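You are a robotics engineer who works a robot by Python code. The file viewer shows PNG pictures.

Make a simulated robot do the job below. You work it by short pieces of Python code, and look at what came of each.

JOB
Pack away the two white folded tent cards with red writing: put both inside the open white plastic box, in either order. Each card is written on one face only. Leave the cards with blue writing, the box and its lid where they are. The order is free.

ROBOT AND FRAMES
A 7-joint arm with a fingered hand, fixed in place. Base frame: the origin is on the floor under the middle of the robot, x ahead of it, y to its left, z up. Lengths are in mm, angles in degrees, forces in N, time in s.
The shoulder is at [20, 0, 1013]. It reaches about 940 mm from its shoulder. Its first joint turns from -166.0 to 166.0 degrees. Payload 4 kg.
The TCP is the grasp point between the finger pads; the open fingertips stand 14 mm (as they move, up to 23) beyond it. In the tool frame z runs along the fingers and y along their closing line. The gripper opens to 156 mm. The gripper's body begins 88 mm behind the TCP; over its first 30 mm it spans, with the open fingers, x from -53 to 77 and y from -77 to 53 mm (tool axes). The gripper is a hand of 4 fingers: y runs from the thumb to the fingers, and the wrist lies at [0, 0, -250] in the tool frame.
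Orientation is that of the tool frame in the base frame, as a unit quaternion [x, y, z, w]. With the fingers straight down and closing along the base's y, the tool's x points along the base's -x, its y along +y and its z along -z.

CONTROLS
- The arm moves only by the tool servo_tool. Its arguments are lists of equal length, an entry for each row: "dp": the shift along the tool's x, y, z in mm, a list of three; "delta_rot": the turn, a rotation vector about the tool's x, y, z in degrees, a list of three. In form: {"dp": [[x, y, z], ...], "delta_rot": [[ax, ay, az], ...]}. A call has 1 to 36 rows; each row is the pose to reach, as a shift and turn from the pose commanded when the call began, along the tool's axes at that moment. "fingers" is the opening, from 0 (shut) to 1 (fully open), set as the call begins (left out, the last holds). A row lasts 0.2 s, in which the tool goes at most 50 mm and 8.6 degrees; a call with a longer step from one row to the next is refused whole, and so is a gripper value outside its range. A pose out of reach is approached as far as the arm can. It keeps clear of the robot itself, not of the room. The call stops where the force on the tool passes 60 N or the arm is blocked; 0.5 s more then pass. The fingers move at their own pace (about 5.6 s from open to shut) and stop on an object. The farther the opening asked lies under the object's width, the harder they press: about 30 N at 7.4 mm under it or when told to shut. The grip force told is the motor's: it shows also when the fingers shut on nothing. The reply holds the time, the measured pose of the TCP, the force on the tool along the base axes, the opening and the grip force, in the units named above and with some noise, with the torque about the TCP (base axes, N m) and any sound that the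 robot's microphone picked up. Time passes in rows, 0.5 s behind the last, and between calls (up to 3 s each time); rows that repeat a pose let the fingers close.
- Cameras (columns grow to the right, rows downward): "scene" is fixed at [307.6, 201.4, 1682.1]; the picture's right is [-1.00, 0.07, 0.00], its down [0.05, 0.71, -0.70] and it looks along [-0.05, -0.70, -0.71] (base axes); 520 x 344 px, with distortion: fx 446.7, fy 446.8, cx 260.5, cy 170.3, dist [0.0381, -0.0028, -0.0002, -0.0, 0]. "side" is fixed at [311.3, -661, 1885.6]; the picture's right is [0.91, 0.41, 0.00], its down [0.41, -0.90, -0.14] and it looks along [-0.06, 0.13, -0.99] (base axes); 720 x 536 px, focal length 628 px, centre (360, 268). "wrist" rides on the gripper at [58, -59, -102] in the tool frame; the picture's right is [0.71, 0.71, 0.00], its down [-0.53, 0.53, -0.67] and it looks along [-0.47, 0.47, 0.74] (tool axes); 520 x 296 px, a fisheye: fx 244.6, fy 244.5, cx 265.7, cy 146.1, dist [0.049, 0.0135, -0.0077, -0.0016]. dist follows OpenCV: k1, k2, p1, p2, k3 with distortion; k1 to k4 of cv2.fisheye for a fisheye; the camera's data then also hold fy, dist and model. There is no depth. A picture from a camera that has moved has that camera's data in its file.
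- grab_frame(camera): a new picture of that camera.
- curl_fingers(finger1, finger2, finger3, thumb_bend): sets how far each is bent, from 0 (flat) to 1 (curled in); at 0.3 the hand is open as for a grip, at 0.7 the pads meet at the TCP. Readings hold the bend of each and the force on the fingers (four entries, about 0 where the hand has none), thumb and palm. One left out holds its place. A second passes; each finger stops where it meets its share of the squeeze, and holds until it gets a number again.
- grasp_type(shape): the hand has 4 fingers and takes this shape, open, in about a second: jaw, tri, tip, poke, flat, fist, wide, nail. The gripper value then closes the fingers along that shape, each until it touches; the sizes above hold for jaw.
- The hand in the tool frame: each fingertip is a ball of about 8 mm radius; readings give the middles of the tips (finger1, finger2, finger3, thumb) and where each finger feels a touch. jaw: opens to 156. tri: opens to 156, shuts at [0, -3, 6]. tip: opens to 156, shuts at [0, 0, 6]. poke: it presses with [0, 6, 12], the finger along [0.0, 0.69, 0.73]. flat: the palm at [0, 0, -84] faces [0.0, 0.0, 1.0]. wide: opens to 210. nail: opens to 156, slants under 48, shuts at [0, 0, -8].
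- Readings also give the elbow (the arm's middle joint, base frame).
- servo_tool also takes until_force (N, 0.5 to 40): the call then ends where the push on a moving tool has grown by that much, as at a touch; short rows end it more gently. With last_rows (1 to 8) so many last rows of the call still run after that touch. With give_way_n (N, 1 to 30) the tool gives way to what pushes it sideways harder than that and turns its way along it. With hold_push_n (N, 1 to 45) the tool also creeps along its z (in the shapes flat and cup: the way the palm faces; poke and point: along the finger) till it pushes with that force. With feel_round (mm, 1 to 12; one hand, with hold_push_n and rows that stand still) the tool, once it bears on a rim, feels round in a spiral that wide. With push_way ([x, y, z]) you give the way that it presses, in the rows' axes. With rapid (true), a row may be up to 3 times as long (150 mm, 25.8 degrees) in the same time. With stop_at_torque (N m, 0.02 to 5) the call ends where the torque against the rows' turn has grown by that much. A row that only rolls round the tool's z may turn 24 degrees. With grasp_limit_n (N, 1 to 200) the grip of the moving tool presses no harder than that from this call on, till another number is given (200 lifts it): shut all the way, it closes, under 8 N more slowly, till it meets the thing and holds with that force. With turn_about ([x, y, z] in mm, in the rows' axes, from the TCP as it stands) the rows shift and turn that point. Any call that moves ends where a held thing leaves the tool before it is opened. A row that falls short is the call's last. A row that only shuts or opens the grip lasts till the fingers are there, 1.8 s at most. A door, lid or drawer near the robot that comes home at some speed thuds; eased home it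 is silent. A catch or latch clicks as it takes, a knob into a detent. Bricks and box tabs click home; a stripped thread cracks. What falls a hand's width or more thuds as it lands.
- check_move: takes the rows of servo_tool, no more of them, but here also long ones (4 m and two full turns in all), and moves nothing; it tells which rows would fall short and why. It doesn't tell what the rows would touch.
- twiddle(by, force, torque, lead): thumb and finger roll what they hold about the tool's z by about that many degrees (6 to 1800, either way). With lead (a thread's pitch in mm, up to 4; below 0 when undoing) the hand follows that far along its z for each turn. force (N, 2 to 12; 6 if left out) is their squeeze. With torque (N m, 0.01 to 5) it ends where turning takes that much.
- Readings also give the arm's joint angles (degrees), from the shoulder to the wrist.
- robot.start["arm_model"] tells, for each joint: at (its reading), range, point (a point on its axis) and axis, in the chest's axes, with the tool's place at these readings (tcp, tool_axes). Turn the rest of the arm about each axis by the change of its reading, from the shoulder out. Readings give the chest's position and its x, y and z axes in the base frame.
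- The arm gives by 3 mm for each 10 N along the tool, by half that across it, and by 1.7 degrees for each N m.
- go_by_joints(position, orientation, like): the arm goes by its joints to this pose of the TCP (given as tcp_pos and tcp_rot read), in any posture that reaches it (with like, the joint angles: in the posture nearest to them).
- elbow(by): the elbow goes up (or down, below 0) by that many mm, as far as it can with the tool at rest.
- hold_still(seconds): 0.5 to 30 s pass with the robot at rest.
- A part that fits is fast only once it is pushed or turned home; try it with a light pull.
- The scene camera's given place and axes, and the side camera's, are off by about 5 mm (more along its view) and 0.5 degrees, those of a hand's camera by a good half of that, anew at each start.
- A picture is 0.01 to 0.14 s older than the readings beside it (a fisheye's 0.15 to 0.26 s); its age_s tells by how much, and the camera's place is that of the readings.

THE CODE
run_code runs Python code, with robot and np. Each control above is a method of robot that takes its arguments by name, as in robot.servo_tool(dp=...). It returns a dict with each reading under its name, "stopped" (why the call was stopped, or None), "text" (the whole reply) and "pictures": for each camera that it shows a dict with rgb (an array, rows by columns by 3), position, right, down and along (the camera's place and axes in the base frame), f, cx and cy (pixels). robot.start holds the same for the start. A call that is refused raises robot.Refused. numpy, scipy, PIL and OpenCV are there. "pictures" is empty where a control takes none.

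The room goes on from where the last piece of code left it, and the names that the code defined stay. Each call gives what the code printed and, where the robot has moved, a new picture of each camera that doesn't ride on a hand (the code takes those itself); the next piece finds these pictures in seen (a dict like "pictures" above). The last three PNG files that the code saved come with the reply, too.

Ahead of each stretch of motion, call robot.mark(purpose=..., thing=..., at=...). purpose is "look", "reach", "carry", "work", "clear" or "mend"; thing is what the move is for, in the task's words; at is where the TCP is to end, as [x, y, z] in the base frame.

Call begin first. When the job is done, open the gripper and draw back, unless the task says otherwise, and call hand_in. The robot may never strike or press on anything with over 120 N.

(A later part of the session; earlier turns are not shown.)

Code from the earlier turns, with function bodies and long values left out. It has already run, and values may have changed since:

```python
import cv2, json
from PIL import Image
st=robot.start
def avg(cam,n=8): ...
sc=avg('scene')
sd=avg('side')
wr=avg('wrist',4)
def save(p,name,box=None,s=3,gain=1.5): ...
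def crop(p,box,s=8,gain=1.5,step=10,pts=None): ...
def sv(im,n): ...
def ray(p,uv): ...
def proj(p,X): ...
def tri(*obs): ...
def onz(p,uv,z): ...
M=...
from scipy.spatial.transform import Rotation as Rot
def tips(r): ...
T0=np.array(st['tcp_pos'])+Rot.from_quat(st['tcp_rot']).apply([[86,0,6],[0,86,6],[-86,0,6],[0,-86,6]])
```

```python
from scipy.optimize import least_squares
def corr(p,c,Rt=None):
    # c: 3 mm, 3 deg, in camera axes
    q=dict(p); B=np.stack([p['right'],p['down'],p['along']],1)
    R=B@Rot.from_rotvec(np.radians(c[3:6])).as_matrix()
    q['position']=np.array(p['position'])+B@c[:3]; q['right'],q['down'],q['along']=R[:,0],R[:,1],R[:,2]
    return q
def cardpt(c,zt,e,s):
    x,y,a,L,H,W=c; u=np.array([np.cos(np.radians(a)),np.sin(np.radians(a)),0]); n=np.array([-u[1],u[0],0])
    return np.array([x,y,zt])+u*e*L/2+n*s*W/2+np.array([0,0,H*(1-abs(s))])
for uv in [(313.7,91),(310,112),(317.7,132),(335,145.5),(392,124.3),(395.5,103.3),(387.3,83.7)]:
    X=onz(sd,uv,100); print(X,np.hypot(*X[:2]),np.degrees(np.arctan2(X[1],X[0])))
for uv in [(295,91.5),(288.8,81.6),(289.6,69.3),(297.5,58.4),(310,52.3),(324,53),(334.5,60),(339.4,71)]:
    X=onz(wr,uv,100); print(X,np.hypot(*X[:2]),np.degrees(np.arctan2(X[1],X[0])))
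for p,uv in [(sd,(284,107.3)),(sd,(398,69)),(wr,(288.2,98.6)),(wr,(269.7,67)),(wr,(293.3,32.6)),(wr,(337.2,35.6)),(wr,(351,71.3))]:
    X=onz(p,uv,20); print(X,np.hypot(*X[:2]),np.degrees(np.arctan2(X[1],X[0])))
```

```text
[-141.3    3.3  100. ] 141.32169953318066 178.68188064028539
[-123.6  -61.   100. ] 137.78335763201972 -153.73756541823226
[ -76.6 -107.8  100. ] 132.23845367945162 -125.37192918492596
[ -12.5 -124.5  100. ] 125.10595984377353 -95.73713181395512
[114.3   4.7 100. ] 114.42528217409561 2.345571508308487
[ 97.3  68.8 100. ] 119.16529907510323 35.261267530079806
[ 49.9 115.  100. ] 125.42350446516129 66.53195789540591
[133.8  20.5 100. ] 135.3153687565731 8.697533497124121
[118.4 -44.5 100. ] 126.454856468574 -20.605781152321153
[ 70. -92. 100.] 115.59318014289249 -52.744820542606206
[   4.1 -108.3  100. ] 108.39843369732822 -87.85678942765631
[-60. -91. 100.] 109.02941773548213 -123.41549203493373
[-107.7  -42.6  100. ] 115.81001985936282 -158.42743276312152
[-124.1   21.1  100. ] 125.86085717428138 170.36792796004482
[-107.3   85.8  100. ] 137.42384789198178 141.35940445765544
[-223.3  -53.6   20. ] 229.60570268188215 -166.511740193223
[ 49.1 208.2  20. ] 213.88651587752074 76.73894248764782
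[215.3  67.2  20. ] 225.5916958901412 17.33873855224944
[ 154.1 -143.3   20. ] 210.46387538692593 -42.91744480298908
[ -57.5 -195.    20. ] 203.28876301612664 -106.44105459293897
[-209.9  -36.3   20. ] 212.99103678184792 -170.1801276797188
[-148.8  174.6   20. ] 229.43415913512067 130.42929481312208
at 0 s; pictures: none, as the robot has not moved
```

```python
# card obs: (cam, card, e, s, uv, sigma); u from near(0) ... s=+1 is left of u
CO=[('sc','A',-1,0,(177.7,200.7),.5),('sd','A',-1,0,(473.7,312.3),.5),('sc','A',1,0,(105.8,190.3),.5),('sd','A',1,0,(565.3,383.3),.5),
('sc','A',-1,1,(181.2,240.2),.5),('sc','A',1,1,(114.3,230),.8),('sd','A',-1,-1,(453.3,328.5),.5),('sd','A',1,-1,(534.5,391.3),.6),
('sc','B',-1,0,(87.2,243.7),.5),('sd','B',-1,0,(608.3,297.7),.5),('sc','B',1,0,(0,291.3),.7),('sd','B',1,0,(716.5,276.3),.6),
('sc','B',-1,1,(107,284),.5),('sd','B',-1,1,(577,287.8),.6),('sc','B',1,1,(28.3,332),.5),('sd','B',1,1,(672.5,268.3),.7),('sd','B',-1,-1,(585.7,321.6),.5),('sd','B',1,-1,(682,302.5),.7),
('sc','C',1,0,(308.5,98),.5),('sd','C',1,0,(154.8,444.8),.5),('sc','C',-1,0,(354.5,126),.5),('sd','C',-1,0,(132.6,331.5),.5),
('sc','C',1,1,(300.3,133.5),.5),('sd','C',1,1,(191,431.7),.5),('sc','C',-1,1,(343.2,162.3),.5),('sd','C',-1,1,(170.7,331.8),.5),
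('sc','D',-1,0,(198.7,115.5),.5),('sd','D',-1,0,(367.5,496.3),.5),('sc','D',-1,1,(196.7,151.5),.5),('sd','D',-1,1,(378.6,476.7),.5),('sd','D',-1,-1,(355.3,486),.6),
('sc','D',1,0,(156.7,90.5),.5),('sc','D',1,1,(157.7,126.3),.5),('wr','D',-1,-1,(28,82.6),.7),('wr','D',-1,0,(1,117),1.)]
KP=[('sc',T0[0],(497.5,129.8),.7),('sc',T0[1],(472.3,161.3),.7),('sc',T0[2],(412.3,133.7),.7),('sd',T0[1],(137,26.8),.9),('sd',T0[2],(166,108.5),.9),('sd',T0[3],(76,140.5),1)]
R1=[('sd',180,(313.7,91)),('sd',210,(310,112)),('sd',240,(317.7,132)),('sd',270,(335,145.5)),('sd',0,(392,124.3)),('sd',30,(395.5,103.3)),('sd',60,(387.3,83.7))]+[('wr',-30*i,uv) for i,uv in enumerate([(295,91.5),(288.8,81.6),(289.6,69.3),(297.5,58.4),(310,52.3),(324,53),(334.5,60),(339.4,71)])]
R2=[('sd',180,(284,107.3)),('sd',60,(398,69))]+[('wr',-60*i,uv) for i,uv in enumerate([(288.2,98.6),(269.7,67),(293.3,32.6),(337.2,35.6),(351,71.3)])]
cams={'sc':sc,'sd':sd,'wr':wr}
def unpack(x):
    C={k:corr(p,x[0:6] if k.startswith('sc') else x[6:12] if k.startswith('sd') else x[12:18]) for k,p in cams.items()}
    return C,x[18],{k:x[19+6*i:25+6*i] for i,k in enumerate('ABCD')}
def res(x):
    C,zt,cd=unpack(x); r=[]
    r+=list(x[0:6]/[3,3,6,.4,.4,.4])+list(x[6:12]/[3,3,6,.4,.4,.4])+list(x[12:18]/[2,2,3,.25,.25,.25])
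    for c,k,e,s,uv,sg in CO: r+=list((proj(C[c],cardpt(cd[k],zt,e,s))[0]-uv)/sg)
    for c,X,uv,sg in KP: r+=list((proj(C[c],X)[0]-uv)/sg)
    for RR,q in((R1,x[43:46]),(R2,x[46:49])):
        for c,a,uv in RR:
            a=np.radians(a+q[2]); r+=list((proj(C[c],[q[0]*np.cos(a),q[0]*np.sin(a),q[1]])[0]-uv)/.8)
    S=[x[49],x[50],zt]
    r+=list((proj(C['sc'],S)[0]-(356.3,249))/.8)+list((proj(C['sd'],S)[0]-(260.3,183.5))/.8)
    return np.array(r)
x0=np.r_[np.zeros(18),730,[543,-539,-14,183,130,55],[718,-351,35,183,130,60],[19,-847,-52,183,130,50],[470,-920,-45,183,130,50],120,130,0,220,30,14,11,-440]
fit=least_squares(res,x0); x=fit.x; C,zt,cd=unpack(x)
print(fit.cost,len(fit.fun)); print(np.round(x[:18],2).tolist()); print(zt); 
for k in cd: print(k,cd[k])
print(np.sqrt(np.diag(np.linalg.inv(fit.jac.T@fit.jac))))
print(fit.fun)
```

```text
11.021679938388791 148
[0.38, -1.94, -4.12, 0.39, 0.4, -0.21, -0.11, -1.53, 3.21, 0.25, 0.23, 0.27, -0.32, 0.76, -5.05, -0.12, -0.16, 0.03]
750.5692059667518
A [ 535.8 -535.6  -14.2  180.1  127.6   46.3]
B [ 711.1 -350.7   35.3  180.   125.7   63.1]
C [  20.2 -833.3  -52.   179.8  128.6   45.6]
D [ 474.1 -906.2  -44.9  185.6  126.6   43.7]
[2.4 2.  3.  0.1 0.1 0.1 1.9 2.  2.7 0.1 0.1 0.2 1.9 1.8 2.1 0.2 0.1 0.2
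 2.7 2.1 2.1 0.3 1.  1.5 1.4 2.5 2.7 0.3 0.9 1.4 1.  1.5 1.9 0.3 1.  2.
 2.1 2.5 2.8 0.6 2.2 1.5 1.2 0.9 6.5 0.4 1.7 7.9 0.4 1.5 1.6]
[ 0.1 -0.6 -0.7  1.   1.  -0.5 -0.  -0.5  0.5  0.6  0.6  0.7 -0.2  0.4
 -1.7 -0.5 -0.6  0.1  0.2 -0.3  0.3  0.6  0.8  0.3  0.5  0.2 -0.1  0.2
 -0.3  0.2 -0.3 -0.7 -0.2  0.  -0.2  0.1  0.5  0.1 -0.3  0.1 -0.5 -0.3
  0.1  0.3 -0.3 -0.2 -0.5 -0.2  0.   0.3 -0.5  0.4 -0.2 -0.2  0.2 -0.2
  0.1 -0.2  0.4  0.   0.2  0.1  0.2 -0.1  0.2  0.2 -0.2  0.1 -0.1  0.
 -0.5 -0.1  0.8  0.6  0.7 -0.3 -0.2 -0.8 -0.5 -0.4  0.1  0.5 -0.  -0.6
 -1.1  0.2 -0.5 -0.3 -0.8  0.  -0.3 -0.2  0.5 -0.5 -0.3 -0.  -0.6 -0.3
 -0.3 -0.5  0.   0.1  0.  -0.1  0.1 -0.1  0.1 -0.   0.4  0.3  0.1  0.3
  0.3  0.2  0.1  0.3  0.5  0.   0.3  0.2 -0.2  0.2 -0.   0.1 -0.2 -0.1
  0.2 -0.1  0.1  0.   0.2  0.   0.1 -0.   0.1  0.1  0.1  0.2  0.2 -0.2
  0.1 -0.1  0.1 -0.1  0.4  0.1  0.2  0.2]
at 0 s; pictures: none, as the robot has not moved
```

```python
SC,SD=C['sc'],C['sd']
def sdf(P,b):
    x,y,a,L,W,r=b; a=np.radians(a); d=np.array(P[:2])-[x,y]
    q=np.abs([d[0]*np.cos(a)+d[1]*np.sin(a),-d[0]*np.sin(a)+d[1]*np.cos(a)])-[L/2-r,W/2-r]
    return np.linalg.norm(np.maximum(q,0))+min(max(q),0)-r
# middle of rim
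rim_sd=[(300,262),(320,248),(345,230.3),(364,219.5),(380,230),(400,255),(420,280),(442,308),(451.2,328),(440,346),(420,361),(395,380),(371.5,393.5),(355,383),(335,357),(315,331),(292,300.5),(284,282)]
rim_sc=[(222,149),(240,154.3),(260,160.3),(285,168.3),(298.2,176.5),(290,194),(280,212),(268,221),(250,216),(225,205.5),(200,196),(187.5,188.5),(195,177),(210,157.5)]
f=least_squares(lambda b:[sdf(onz(SD,u,b[6]),b[:6]) for u in rim_sd]+[sdf(onz(SC,u,b[6]),b[:6]) for u in rim_sc],[290,-570,-28,270,190,25,880])
rim=f.x;print(rim,f.fun)
fl=[(307,285),(330,267),(358,247),(368,249),(386,272),(406,297),(429,327),(430.3,332),(420,344),(400,359),(380,375),(373,378.5),(365,375),(345,349),(320,317),(304,295),(303,290)]
f=least_squares(lambda b:[sdf(onz(SD,u,755),b) for u in fl],[290,-570,-28,220,150,15]);flo=f.x;print(flo,f.fun)
for z in (752,756,760,765): print(z,[round(sdf(onz(SC,u,z),flo),1) for u in [(227,185),(246,191.2),(262,197),(280,202.7)]])
print('cable flap', tri((SC,(64.5,232.3)),(SD,(623,372))),tri((SC,(45,224.5)),(SD,(647.5,396))),tri((SC,(40,208)),(SD,(651,430))))
print('lid',[onz(SD,u,765) for u in [(528,130),(607,87),(679,192),(598,241)]])
for k in 'AB': print(k,[cardpt(cd[k],zt,e,0) for e in(-1,1)])
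```

```text
[ 288.2 -571.   -28.9  242.1  181.4   27.4  870.7] [ 1.4  0.4 -0.6  0.9  0.2  1.   1.8  2.1 -0.3  1.   0.4 -0.  -0.2  0.1
  1.   1.8  2.3  1.2 -0.6 -3.  -1.2 -0.8 -0.9 -0.9 -0.8 -0.5  1.  -2.6
 -3.6  0.2 -0.9  0.1]
[ 288.4 -572.   -28.2  207.3  143.5   15.8] [-0.2  0.5 -1.   0.1 -0.1  0.4 -0.3  0.2  0.7 -0.3 -0.  -0.6 -0.4 -0.3
  0.4 -0.1  1. ]
752 [np.float64(-2.0), np.float64(-1.2), np.float64(-2.4), np.float64(-0.9)]
756 [np.float64(-5.3), np.float64(-4.4), np.float64(-5.6), np.float64(-4.2)]
760 [np.float64(-8.6), np.float64(-7.7), np.float64(-8.9), np.float64(-7.5)]
765 [np.float64(-12.7), np.float64(-11.8), np.float64(-13.0), np.float64(-11.6)]
cable flap (array([ 727.2, -493. ,  806.3]), [np.float64(0.2552108704637117), np.float64(0.2552108704635172)]) (array([ 775.9, -514.6,  813.5]), [np.float64(0.17909317292356822), np.float64(0.17909317292353652)]) (array([ 798.9, -564.6,  818.1]), [np.float64(0.42873884197840745), np.float64(0.4287388419786586)])
lid [array([ 425.9, -142. ,  765. ]), array([530.2,  -2.7, 765. ]), array([ 723. , -139.1,  765. ]), array([ 619.8, -285.4,  765. ])]
A [array([ 448.5, -513.6,  878.2]), array([ 623.1, -557.7,  878.2])]
B [array([ 637.7, -402.7,  876.3]), array([ 784.5, -298.6,  876.3])]
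at 0 s; pictures: none, as the robot has not moved
```

```python
am=st['arm_model']; CH=np.array([0,0,1013.7])
def fk(q):
    R=np.eye(3);t=np.zeros(3);pts=[]
    for i in range(7):
        p=np.array(am['point'][i]);a=np.array(am['axis'][i]);a=a/np.linalg.norm(a)
        pts.append(R@p+t+CH)
        Ri=Rot.from_rotvec(a*np.radians(q[i]-am['at'][i])).as_matrix()
        t=t+R@(p-Ri@p);R=R@Ri
    return R@np.array(am['tcp'])+t+CH,Rot.from_matrix(R@np.array(am['tool_axes']).T),pts
SH=np.array([20,0,1013.7])
for j4 in (2,10,15,20,25,30,40,50):
    q=list(am['at']);q[3]=j4;print(j4,np.linalg.norm(fk(q)[2][5]-SH))
RD=Rot.from_quat([0,1,0,0])
def Rz(a): return Rot.from_euler('z',a,degrees=True)
def grip_rel(al,be):
    # tool orientation in card frame (x along ridge, y normal); wrist leans to -x by al, to +y by be
    return Rot.from_euler('y',-al,degrees=True)*Rot.from_euler('x',-be,degrees=True)*Rz(45)*RD
def grasp(c,s,dep,al,be,zb=None,lat=0):
    zb=zt if zb is None else zb
    return np.array([c[0],c[1],zb])+Rz(c[2]).apply([s,lat,c[4]-dep]),Rz(c[2])*grip_rel(al,be)
def wd(P,R): return np.linalg.norm(P+R.apply([0,0,-250])-SH)
for s,al,be in[(-10,20,0),(-20,18,0),(-20,20,0),(-25,22,0)]:
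    P,R=grasp(cd['A'],s,30,al,be);print('A',s,al,be,P,R.apply([0,0,1]).round(2).tolist(),[round(wd(P+[0,0,h],R)) for h in(0,60,150)])
for s,al,be in[(-30,30,10),(-40,30,8),(-40,35,8),(-50,35,6),(-50,35,8),(-45,40,6),(-50,40,5),(-50,45,4)]:
    P,R=grasp(cd['B'],s,30,al,be);print('B',s,al,be,P,[round(wd(P+[0,0,h],R)) for h in(0,30,60,150)],round(wd(P-R.apply([0,0,70]),R)))
cmdP=np.array(am['tcp'])+CH; cmdR=Rot.from_matrix(np.array(am['tool_axes']).T)
def rows(poses):
    return dict(dp=[cmdR.inv().apply(P-cmdP).tolist() for P,R in poses],delta_rot=[(cmdR.inv()*R).as_rotvec(degrees=True).tolist() for P,R in poses])
PA,RA=grasp(cd['A'],-20,30,20,0);PB,RB=grasp(cd['B'],-45,30,35,7)
print(robot.check_move(**rows([(PA-RA.apply([0,0,80]),RA),(PA,RA),(PA-RA.apply([0,0,80]),RA),(PB-RB.apply([0,0,80]),RB),(PB,RB)]))['text'])
```

```text
2 691.1605105969132
10 693.8407822897855
15 693.8047821028563
20 692.4521249250234
25 689.7854093672229
30 685.8097590469005
40 673.9647169129964
50 657.008050099999
A -10 20 0 [ 526.1 -533.2  848.2] [0.33, -0.08, -0.94] [668, 677, 700]
A -20 18 0 [ 516.4 -530.7  848.2] [0.3, -0.08, -0.95] [667, 676, 699]
A -20 20 0 [ 516.4 -530.7  848.2] [0.33, -0.08, -0.94] [660, 669, 692]
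A -25 22 0 [ 511.6 -529.5  848.2] [0.36, -0.09, -0.93] [649, 658, 681]
B -30 30 10 [ 686.6 -368.   846.3] [677, 679, 683, 703] 662
B -40 30 8 [ 678.5 -373.8  846.3] [682, 685, 689, 708] 670
B -40 35 8 [ 678.5 -373.8  846.3] [676, 678, 682, 700] 663
B -50 35 6 [ 670.3 -379.6  846.3] [682, 684, 688, 706] 671
B -50 35 8 [ 670.3 -379.6  846.3] [673, 676, 679, 698] 661
B -45 40 6 [ 674.4 -376.7  846.3] [678, 680, 683, 700] 666
B -50 40 5 [ 670.3 -379.6  846.3] [681, 683, 686, 703] 671
B -50 45 4 [ 670.3 -379.6  846.3] [682, 683, 685, 700] 671
every row is in reach
fingertips at the last pose, as now bent (base frame): [[668.0, -456.0, 812.0], [605.0, -352.0, 800.0], [687.0, -295.0, 870.0], [750.0, -398.0, 882.0]]
at 0 s; pictures: scene, side
```

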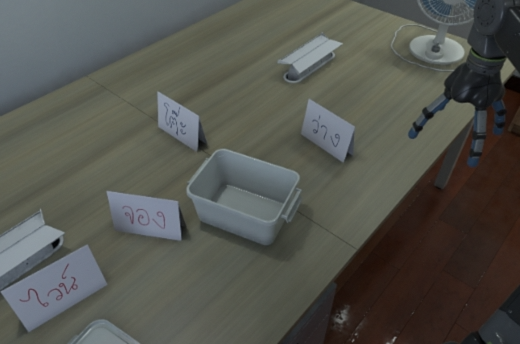

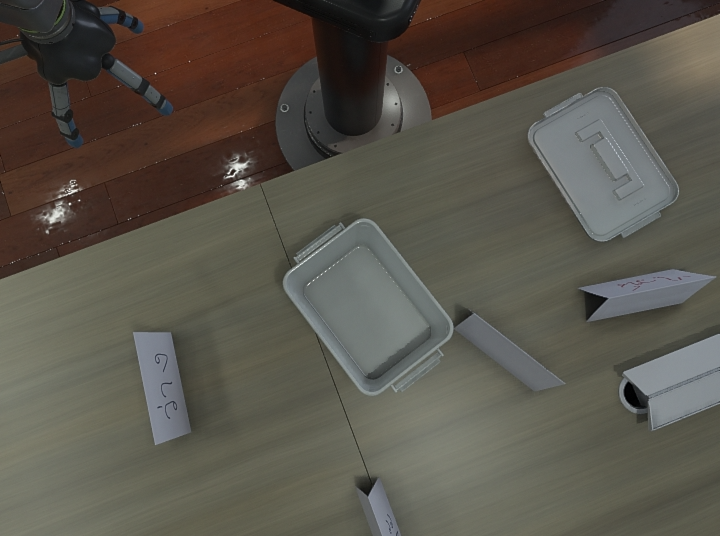

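```python
from scipy.special import comb
def bez(pts):
    pts=np.array(pts,float);n=len(pts)-1
    return lambda t: sum(comb(n,i)*t**i*(1-t)**(n-i)*pts[i] for i in range(n+1))
def slerp(R0,R1,t): return R0*Rot.from_rotvec((R0.inv()*R1).as_rotvec()*t)
def ss(t,a=0,b=1):
    t=np.clip((t-a)/(b-a),0,1);return t*t*(3-2*t)
def sample(fP,fR,v=44,w=7.5,acc=12,dec=None):
    dec=dec or acc
    ts=np.linspace(0,1,401);Ps=[fP(t) for t in ts];Rs=[fR(t) for t in ts]
    ds=np.array([max(np.linalg.norm(Ps[i+1]-Ps[i]),np.degrees((Rs[i].inv()*Rs[i+1]).magnitude())*v/w,1e-6) for i in range(400)])
    s=np.r_[0,np.cumsum(ds)];m=(s[1:]+s[:-1])/2
    vel=np.minimum(v,np.minimum(np.sqrt(2*acc*m),np.sqrt(2*dec*(s[-1]-m))))
    T=np.r_[0,np.cumsum(ds/vel)];n=int(np.ceil(T[-1]))
    return [(fP(t),fR(t)) for t in np.interp(np.arange(1,n+1)/n*T[-1],T,ts)]
def run(poses,**kw):
    global cmdP,cmdR,last
    r=robot.servo_tool(**rows(poses),**kw);last=r
    if r['stopped']: cmdP=np.array(r['tcp_pos']);cmdR=Rot.from_quat(r['tcp_rot'])
    else: cmdP,cmdR=np.array(poses[-1][0]),poses[-1][1]
    print(r['text']);print('err',np.array(r['tcp_pos'])-poses[-1][0],(poses[-1][1].inv()*Rot.from_quat(r['tcp_rot'])).as_rotvec(degrees=True))
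    return r
PA,RA=grasp(cd['A'],-18,30,22,0); zA=RA.apply([0,0,1]); preA=PA-80*zA
P0,R0=cmdP.copy(),cmdR
path=sample(bez([P0,P0*.4+preA*.6+[0,0,60],preA-70*zA,preA]),lambda t:slerp(R0,RA,ss(t,0,.85)))
print(len(path),robot.check_move(**rows(path))['text'])
robot.mark(purpose='reach',thing='first tent card with red writing',at=PA.tolist())
r=run(path,fingers=0.45)
r1=r; sc1=avg('scene');sd1=avg('side');wr1=avg('wrist',4)
def cardpts(c,z=None): return np.array([cardpt(c,zt if z is None else z,e,s) for e in(-1,1) for s in(-1,0,1)])
W1=corr(wr1,x[12:18])
sv(crop(sc1,(90,100,260,250),7,pts=proj(SC,tips(r))),'a.png')
sv(crop(sd1,(420,250,600,410),7,pts=proj(SD,tips(r))),'b.png')
sv(crop(wr1,(0,0,520,296),3,step=20,pts=proj(W1,np.vstack([cardpts(cd['A']),cardpts(cd['B'])]))),'c.png')
print(proj(SC,tips(r)),proj(SD,tips(r)))
```

```text
19 every row is in reach
fingertips at the last pose, as now bent (base frame): [[422.0, -570.0, 894.0], [452.0, -452.0, 894.0], [561.0, -479.0, 939.0], [531.0, -597.0, 939.0]]
clock: 4.3
tcp_pos: [485.9, -522.9, 922.5]
tcp_rot: [-0.26, 0.947, -0.093, 0.165]
wrist_force: [1.1, -0.1, 0.1]
moment: [0.02, 0.0, 0.03]
finger_gap: 69.9
finger_force: 0.0
shape: jaw
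bend: [0.52, 0.52, 0.52, 0.52]
finger forces: [0.2, 0.0, 0.1, 0.0, 0.0, 0.0]
fingertips: [[41.6, -0.1, 5.3], [0.0, 42.7, 5.7], [-42.0, 0.1, 5.6], [-0.8, -42.8, 5.7]]
joint angles: [-97.3, -65.8, -107.1, 57.2, 125.5, -68.7, 28.9]
elbow: [95.2, -293.9, 1135.1]
joints allow a turn about the tool's z of: [150.0, -200.0]
chest position: [0.2, 0.2, 1013.7]
chest axes: [[1.0, 0.0, 0.0], [0.0, 1.0, 0.0], [0.0, 0.0, 1.0]]
err [-3.4  1.   0.1] [-0.2  0.1  0.1]
[[174.7 182.9]
 [166.9 201.6]
 [142.2 191.7]
 [150.8 173.3]] [[472.7 331.4]
 [495.2 301. ]
 [527.7 322.5]
 [505.1 354. ]]
at 4 s; pictures: scene, side, a.png, b.png, c.png
```

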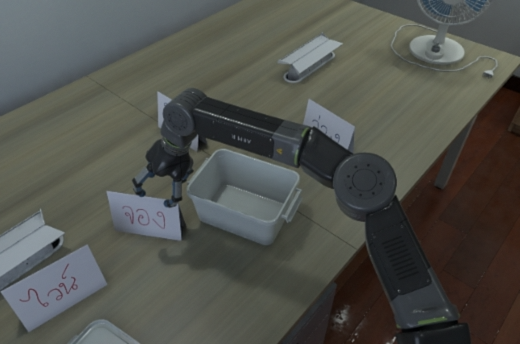

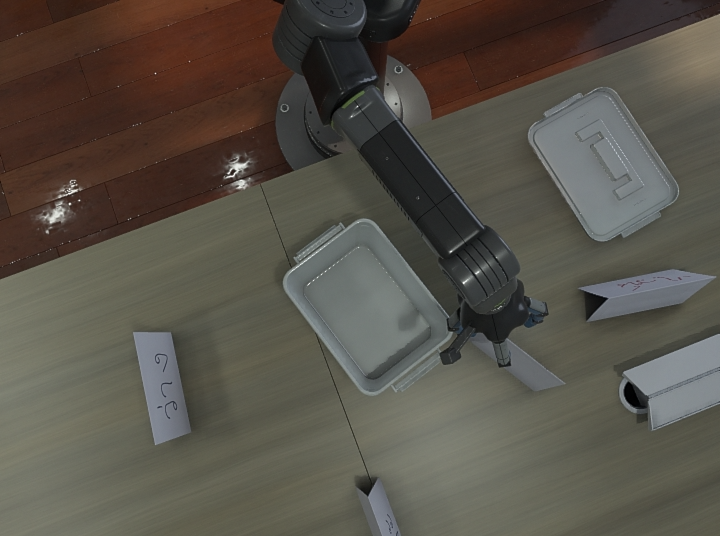

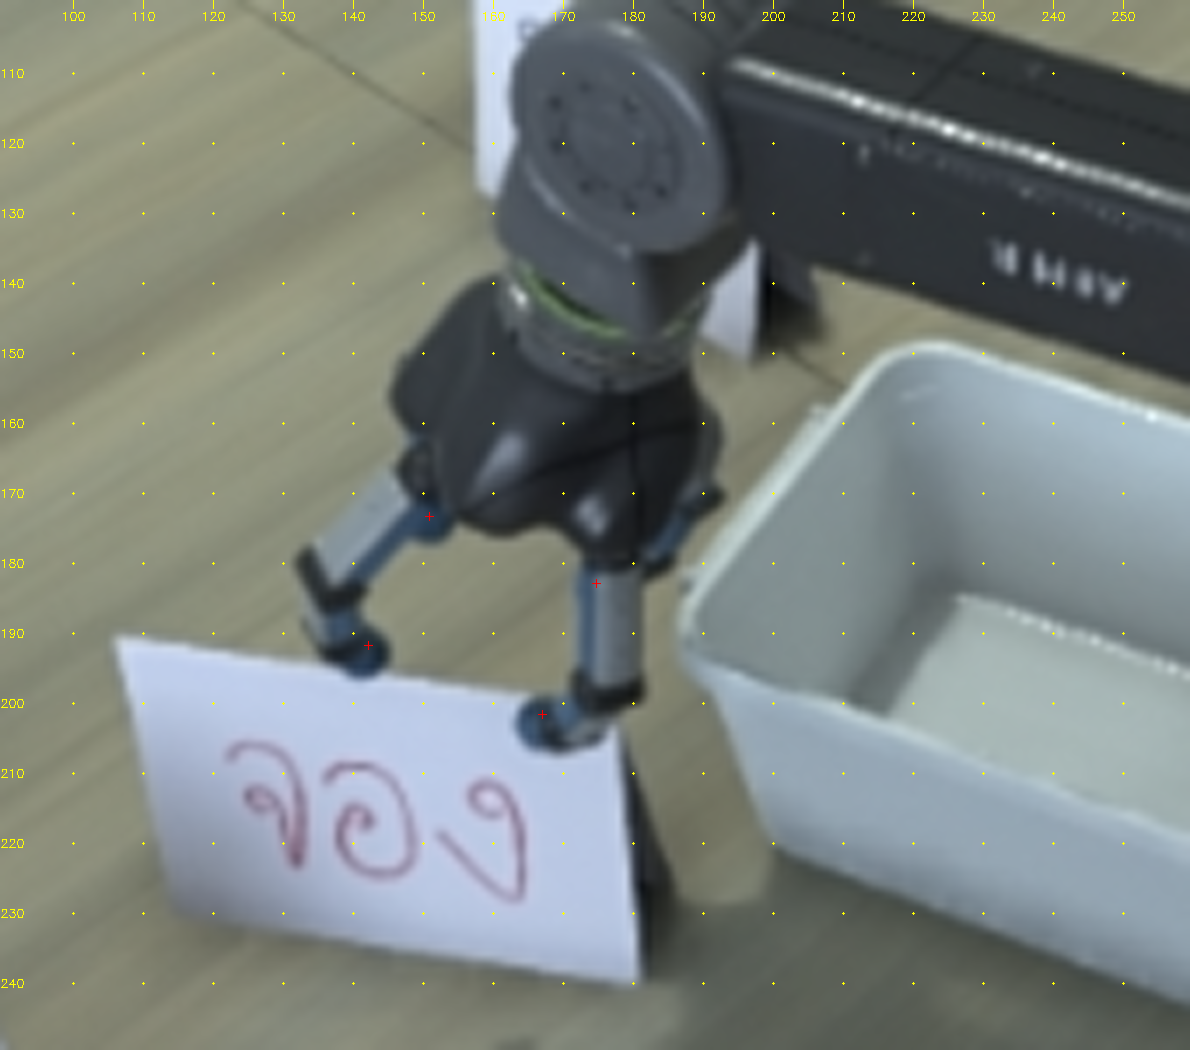

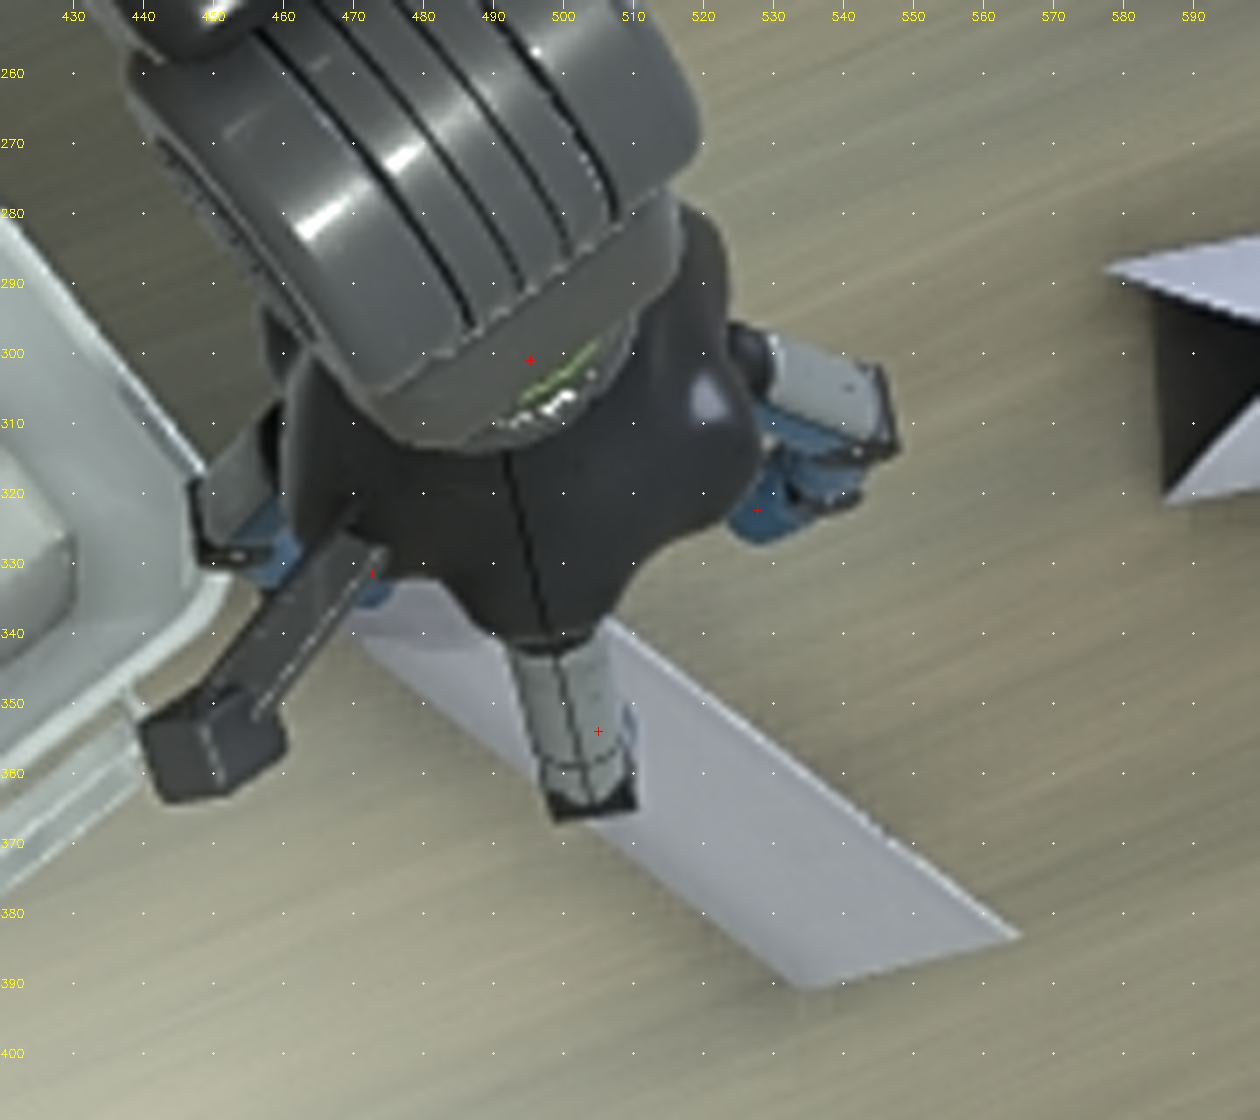

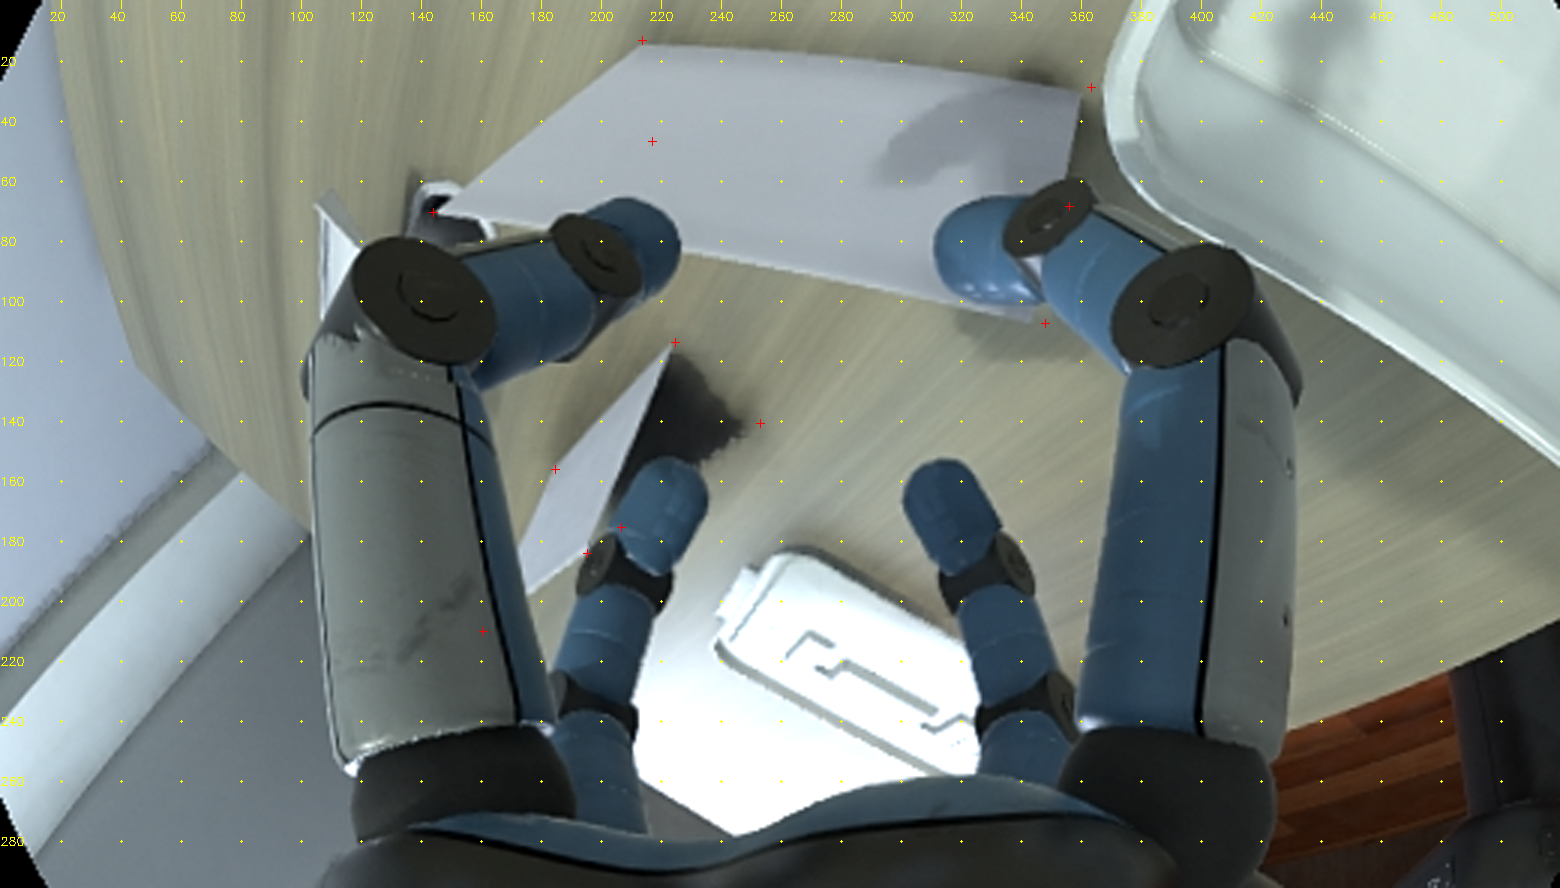

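```python
g=robot.grab_frame(camera='wrist');print(g['text'],g.keys())
sc1=avg('scene');sd1=avg('side');wr1=avg('wrist',4)
print(wr1['position'],cmdP+cmdR.apply([58.5,-58.5,-102]))
W1=corr(wr1,x[12:18])
pp=proj(W1,np.vstack([cardpts(cd['A']),cardpts(cd['B'])]));print(pp)
sv(crop(wr1,(130,0,280,205),6,pts=pp),'a.png')
sv(crop(wr1,(290,0,440,140),8,pts=pp),'b.png')
def ontool(W,uv,P,R,ax,val):
    o,d=ray(W,uv);o=R.inv().apply(o-P);d=R.inv().apply(d);return o+d*(val-o[ax])/d[ax]
print(ontool(W1,(392.5,99),cmdP,cmdR,1,-10),ontool(W1,(348,71),cmdP,cmdR,1,-9),ontool(W1,(329,84),cmdP,cmdR,1,0))
Ps,Rs=np.array(st['tcp_pos']),Rot.from_quat(st['tcp_rot'])
print(ontool(C['wr'],(412.5,96),Ps,Rs,1,-10),ontool(C['wr'],(399,40),Ps,Rs,1,-9))
```

```text
taken dict_keys(['stopped', 'text', 'taken', 'pictures'])
[ 430.2 -593.8 1016.3] [ 432.  -594.7 1016.9]
[[363.3  28.8]
 [347.9 107.3]
 [355.9  68.2]
 [213.6  12.9]
 [143.9  70.3]
 [216.9  46.8]
 [224.6 113.7]
 [195.4 183.9]
 [253.1 140.6]
 [184.8 155.9]
 [160.7 210.1]
 [206.7 175.2]]
[ 63.6 -10.  -50.1] [ 56.7  -9.  -20.3] [44.8  0.  -3.7]
[ 68.4 -10.  -50.8] [ 79.4  -9.  -20.3]
at 4 s; pictures: a.png, b.png
```

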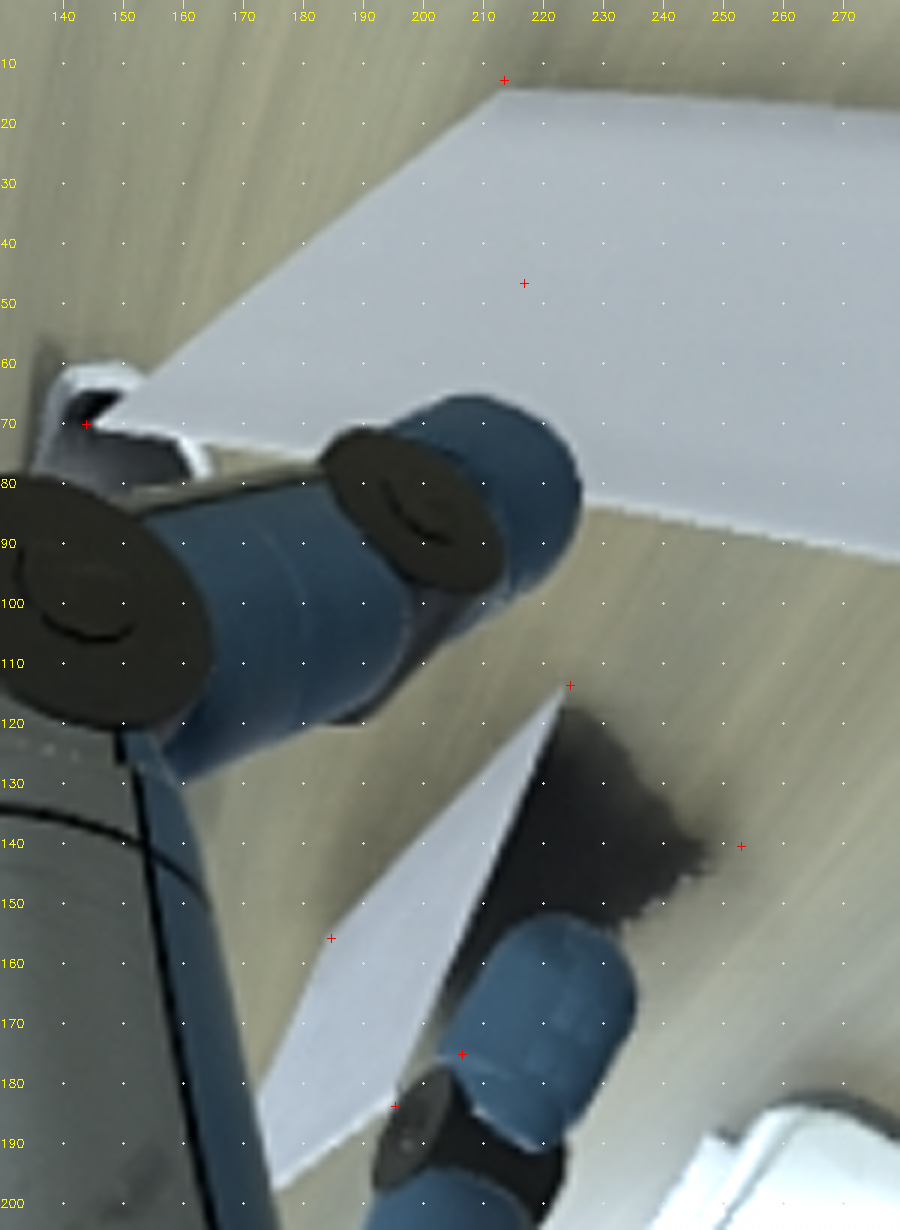

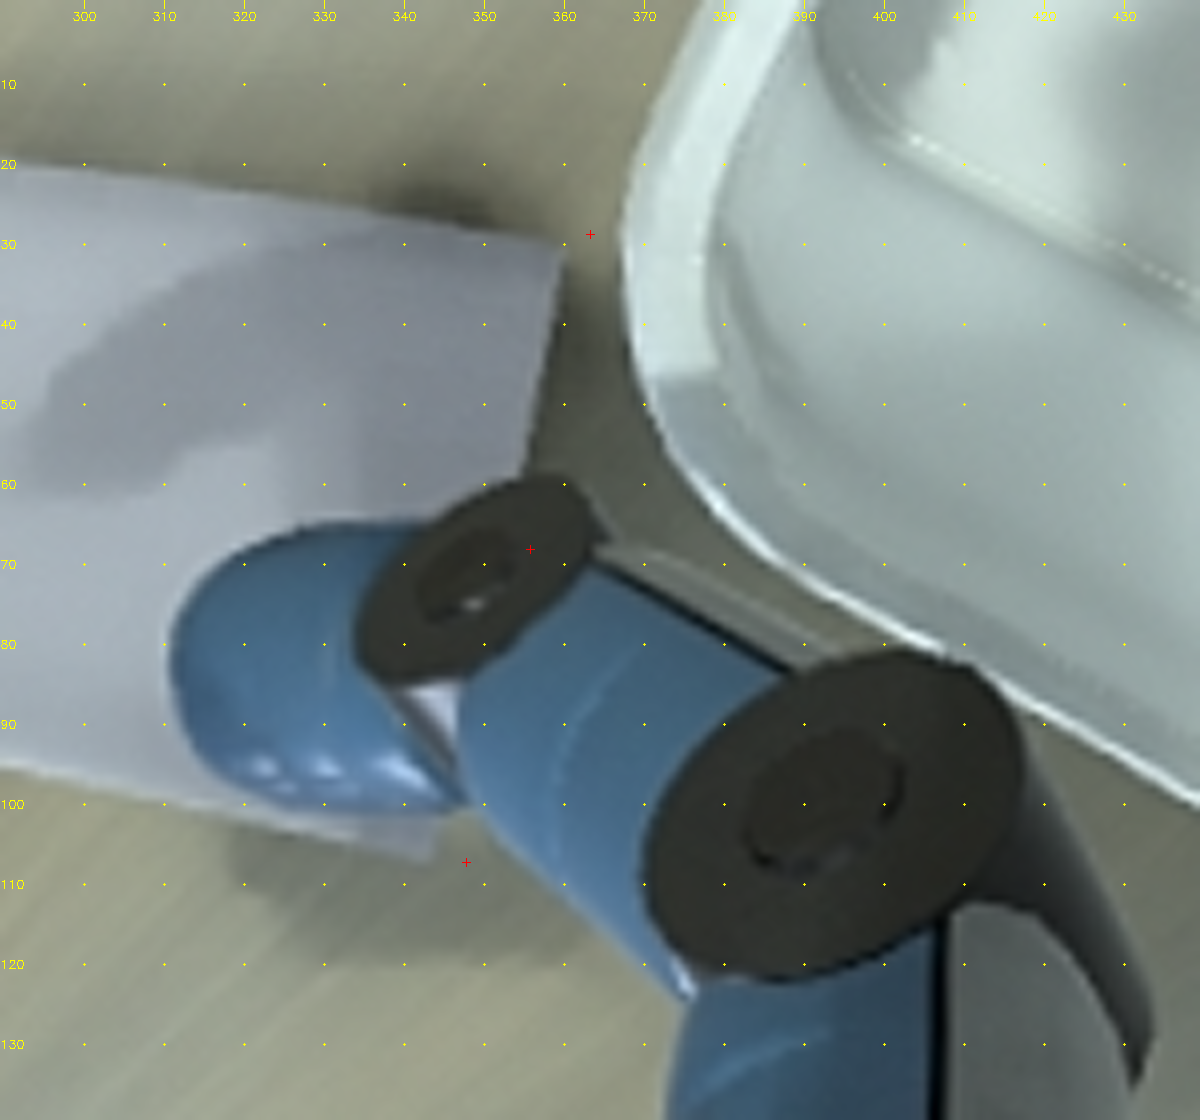

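```python
cams['wr1']=wr1
CO+=[('wr1','A',-1,-1,(360,30.5),1.),('wr1','A',-1,0,(343.5,107.5),1.2),('wr1','A',1,-1,(213.5,14),1.),('wr1','A',1,0,(144.5,70.5),1.2),
('wr1','B',-1,-1,(223.8,114),.8),('wr1','B',1,-1,(184.5,155.7),.8),('wr1','B',-1,0,(194.7,184.3),1.)]
P1,R1m=np.array(r1['tcp_pos']),Rot.from_quat(r1['tcp_rot'])
tl=lambda r_:np.array([[r_,0,6],[0,r_,6],[-r_,0,6],[0,-r_,6]],float)
T1=P1+[1,0,0]+R1m.apply(tl(43))
KP+=[('sc',T1[1],(166.8,202.8),.7),('sc',T1[2],(141.4,192.7),.7),('sc',T1[3],(151,173.5),.7),('sd',T1[2],(528.3,322),1.),('sd',T1[0],(472,331.3),1.2)]
# wrist camera in tool frame
cams['wrT']=dict(wr1,position=np.array([58.5,-58.5,-102.]),right=np.array([.7071,.7071,0]),down=np.array([-.5268,.5268,-.667]),along=np.array([-.4717,.4717,.745]))
KP+=[('wrT',X,uv,2.5) for X,uv in zip(tl(86),[(395.5,31),(346,193),(189.5,193),(143,30)])]
KP+=[('wrT',X,uv,2.5) for X,uv in zip(tl(43),[(328,83),(314,165.5),(222.5,165),(209,82)])]
fit=least_squares(res,x); x=fit.x; C,zt,cd=unpack(x);SC,SD=C['sc'],C['sd']
print(fit.cost,len(fit.fun)); print(np.round(x[:18],2).tolist()); print(zt)
for k in cd: print(k,cd[k])
print(np.sqrt(np.diag(np.linalg.inv(fit.jac.T@fit.jac)))[18:31])
for c,X,uv,sg in KP: print(c,proj(C[c],X)[0]-uv,end='; ')
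print()
for c,k,e,s,uv,sg in CO[-7:]: print(k,proj(C[c],cardpt(cd[k],zt,e,s))[0]-uv,end='; ')
I=Rot.identity();Z=np.zeros(3)
print();print([ontool(C['wrT'],u,Z,I,1,v) for u,v in[((392.5,99),-10),((348,71),-9),((412.5,96),-10),((399,40),-9)]])
rim_w=[(385,0),(376,15),(372.5,30),(375,47),(381,60),(400,73),(430,90),(480,122)]
f=least_squares(lambda b:[sdf(onz(SD,u,b[6]),b[:6]) for u in rim_sd]+[sdf(onz(SC,u,b[6]),b[:6]) for u in rim_sc]+[sdf(onz(C['wr1'],u,b[6]),b[:6]) for u in rim_w],rim)
rim=f.x;print(rim,f.fun)
f=least_squares(lambda b:[sdf(onz(SD,u,zt+3),b) for u in fl],flo);flo=f.x;print(flo)
print([round(sdf(onz(C['wr1'],u,zt+3),flo),1) for u in[(392,3),(403,17),(436,35)]])
```

```text
17.727649066431923 188
[0.49, -1.96, -5.58, 0.42, 0.35, -0.14, 1.28, -1.57, 0.69, 0.17, 0.19, 0.3, -0.84, -0.45, -6.92, -0.11, -0.15, -0.05]
750.2727041999744
A [ 537.7 -536.9  -14.2  179.9  127.5   45.7]
B [ 713.2 -351.6   35.3  180.2  126.3   63.2]
C [  20.4 -835.   -52.   180.3  128.5   45.8]
D [ 475.5 -908.6  -45.   186.5  126.9   43.9]
[1.2 0.7 0.7 0.2 0.7 1.1 1.2 0.9 0.9 0.2 0.7 1.1 0.9]
sc [-0.5  0.1]; sc [-0.2 -0.1]; sc [ 0.4 -0.2]; sd [-0.4 -0. ]; sd [-0.7 -0.5]; sd [-0.1 -0.7]; sc [ 0.3 -0.6]; sc [ 0.4 -0.4]; sc [0.2 0.2]; sd [-0.2 -0.2]; sd [-0.2 -0.5]; wrT [-1.8  0.7]; wrT [-0.6 -1.9]; wrT [-0.3 -2. ]; wrT [-0.9  1.2]; wrT [-1.4 -0.2]; wrT [-1.3 -1. ]; wrT [-0.1 -0.5]; wrT [0.3 0.6]; 
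A [ 1.3 -0.5]; A [1.1 0.3]; A [-0.4 -0.1]; A [-0.6  0.3]; B [ 0.2 -0. ]; B [-0.1  0.2]; B [-0.1 -0.3]; 
[array([ 64. , -10. , -45.7]), array([ 56.5,  -9. , -13.4]), array([ 69.4, -10. , -49.7]), array([ 80.8,  -9. , -18.1])]
[ 289.5 -572.   -28.8  242.7  181.8   26.6  870.9] [ 1.5  0.4 -0.7  0.4  0.1  0.9  1.6  1.8 -0.9  1.   0.3 -0.1 -0.5  0.4
  1.2  1.9  2.3  0.9 -0.9 -2.8 -1.2 -1.  -1.  -0.5 -0.5 -0.6  1.  -2.8
 -4.  -0.6 -1.2 -0.2 -0.4  0.6  0.8  0.8  1.4  0.2  0.2  0.1]
[ 289.6 -573.2  -28.2  208.   144.    15.8]
[np.float64(2.0), np.float64(1.3), np.float64(1.2)]
at 4 s; pictures: none, as the robot has not moved
```

```python
PA,RA=grasp(cd['A'],-16,21,22,0);print(PA,wd(PA,RA),wd(PA+[0,15,150],RA))
P0,R0=cmdP.copy(),cmdR
path=sample(bez([P0,PA]),lambda t:slerp(R0,RA,t),v=25,acc=7)
robot.mark(purpose='reach',thing='first tent card with red writing',at=PA.tolist())
r=run(path,fingers=0.28)
if not r['stopped'] and max(r['finger forces'])<0.8:
    r=run([(PA,RA)],fingers=0,grasp_limit_n=5)
def look(pts,bs=(90,100,260,250),bd=(420,250,600,410),s=7):
    global sc2,sd2,wr2,W2
    sc2=avg('scene',5);sd2=avg('side',5);wr2=avg('wrist',4);W2=corr(wr2,x[12:18])
    sv(crop(sc2,bs,s,pts=proj(SC,pts)),'a.png')
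    sv(crop(sd2,bd,s,pts=proj(SD,pts)),'b.png')
    sv(crop(wr2,(0,0,520,296),3,1.3,step=20,pts=proj(W2,pts)),'c.png')
look(cardpts(cd['A']))
```

```text
[ 522.2 -532.9  856.8] 659.500871958351 681.7924842536675
clock: 6.1
tcp_pos: [522.1, -531.9, 856.5]
tcp_rot: [-0.26, 0.947, -0.093, 0.166]
wrist_force: [0.0, 0.1, 0.2]
moment: [0.01, -0.01, 0.01]
finger_gap: 43.1
finger_force: 0.0
shape: jaw
bend: [0.59, 0.59, 0.59, 0.59]
finger forces: [0.0, 0.0, 0.1, 0.0, 0.0, 0.1]
fingertips: [[29.4, 0.0, 6.3], [-0.2, 30.0, 6.4], [-30.0, 0.0, 5.6], [-0.6, -29.6, 5.6]]
joint angles: [-104.8, -72.9, -111.1, 48.6, 123.5, -65.4, 26.9]
elbow: [133.4, -297.5, 1094.5]
joints allow a turn about the tool's z of: [150.0, -200.0]
chest position: [0.2, 0.2, 1013.7]
chest axes: [[1.0, 0.0, 0.0], [0.0, 1.0, 0.0], [0.0, 0.0, 1.0]]
err [-0.1  1.  -0.3] [-0.1 -0.   0.1]
clock: 8.3
tcp_pos: [522.1, -532.2, 856.6]
tcp_rot: [-0.26, 0.947, -0.093, 0.166]
wrist_force: [-0.1, -0.5, -0.9]
mean force: [0.03, 0.08, 0.02]
moment: [-0.01, -0.04, -0.02]
finger_gap: 0.4
finger_force: 5.1
shape: jaw
bend: [0.68, 0.68, 0.68, 0.7]
finger forces: [0.1, 0.1, 0.1, 0.0, 0.0, 0.0]
fingertips: [[9.2, -1.0, 8.7], [-1.3, 9.1, 7.1], [-9.9, 2.1, 8.2], [0.0, -7.2, 7.7]]
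joint angles: [-104.8, -72.9, -111.1, 48.6, 123.5, -65.3, 26.9]
elbow: [133.4, -297.5, 1094.5]
joints allow a turn about the tool's z of: [150.0, -200.0]
chest position: [0.2, 0.2, 1013.7]
chest axes: [[1.0, 0.0, 0.0], [0.0, 1.0, 0.0], [0.0, 0.0, 1.0]]
err [-0.1  0.7 -0.2] [-0.1 -0.   0.1]
at 8 s; pictures: scene, side, a.png, b.png, c.png
```

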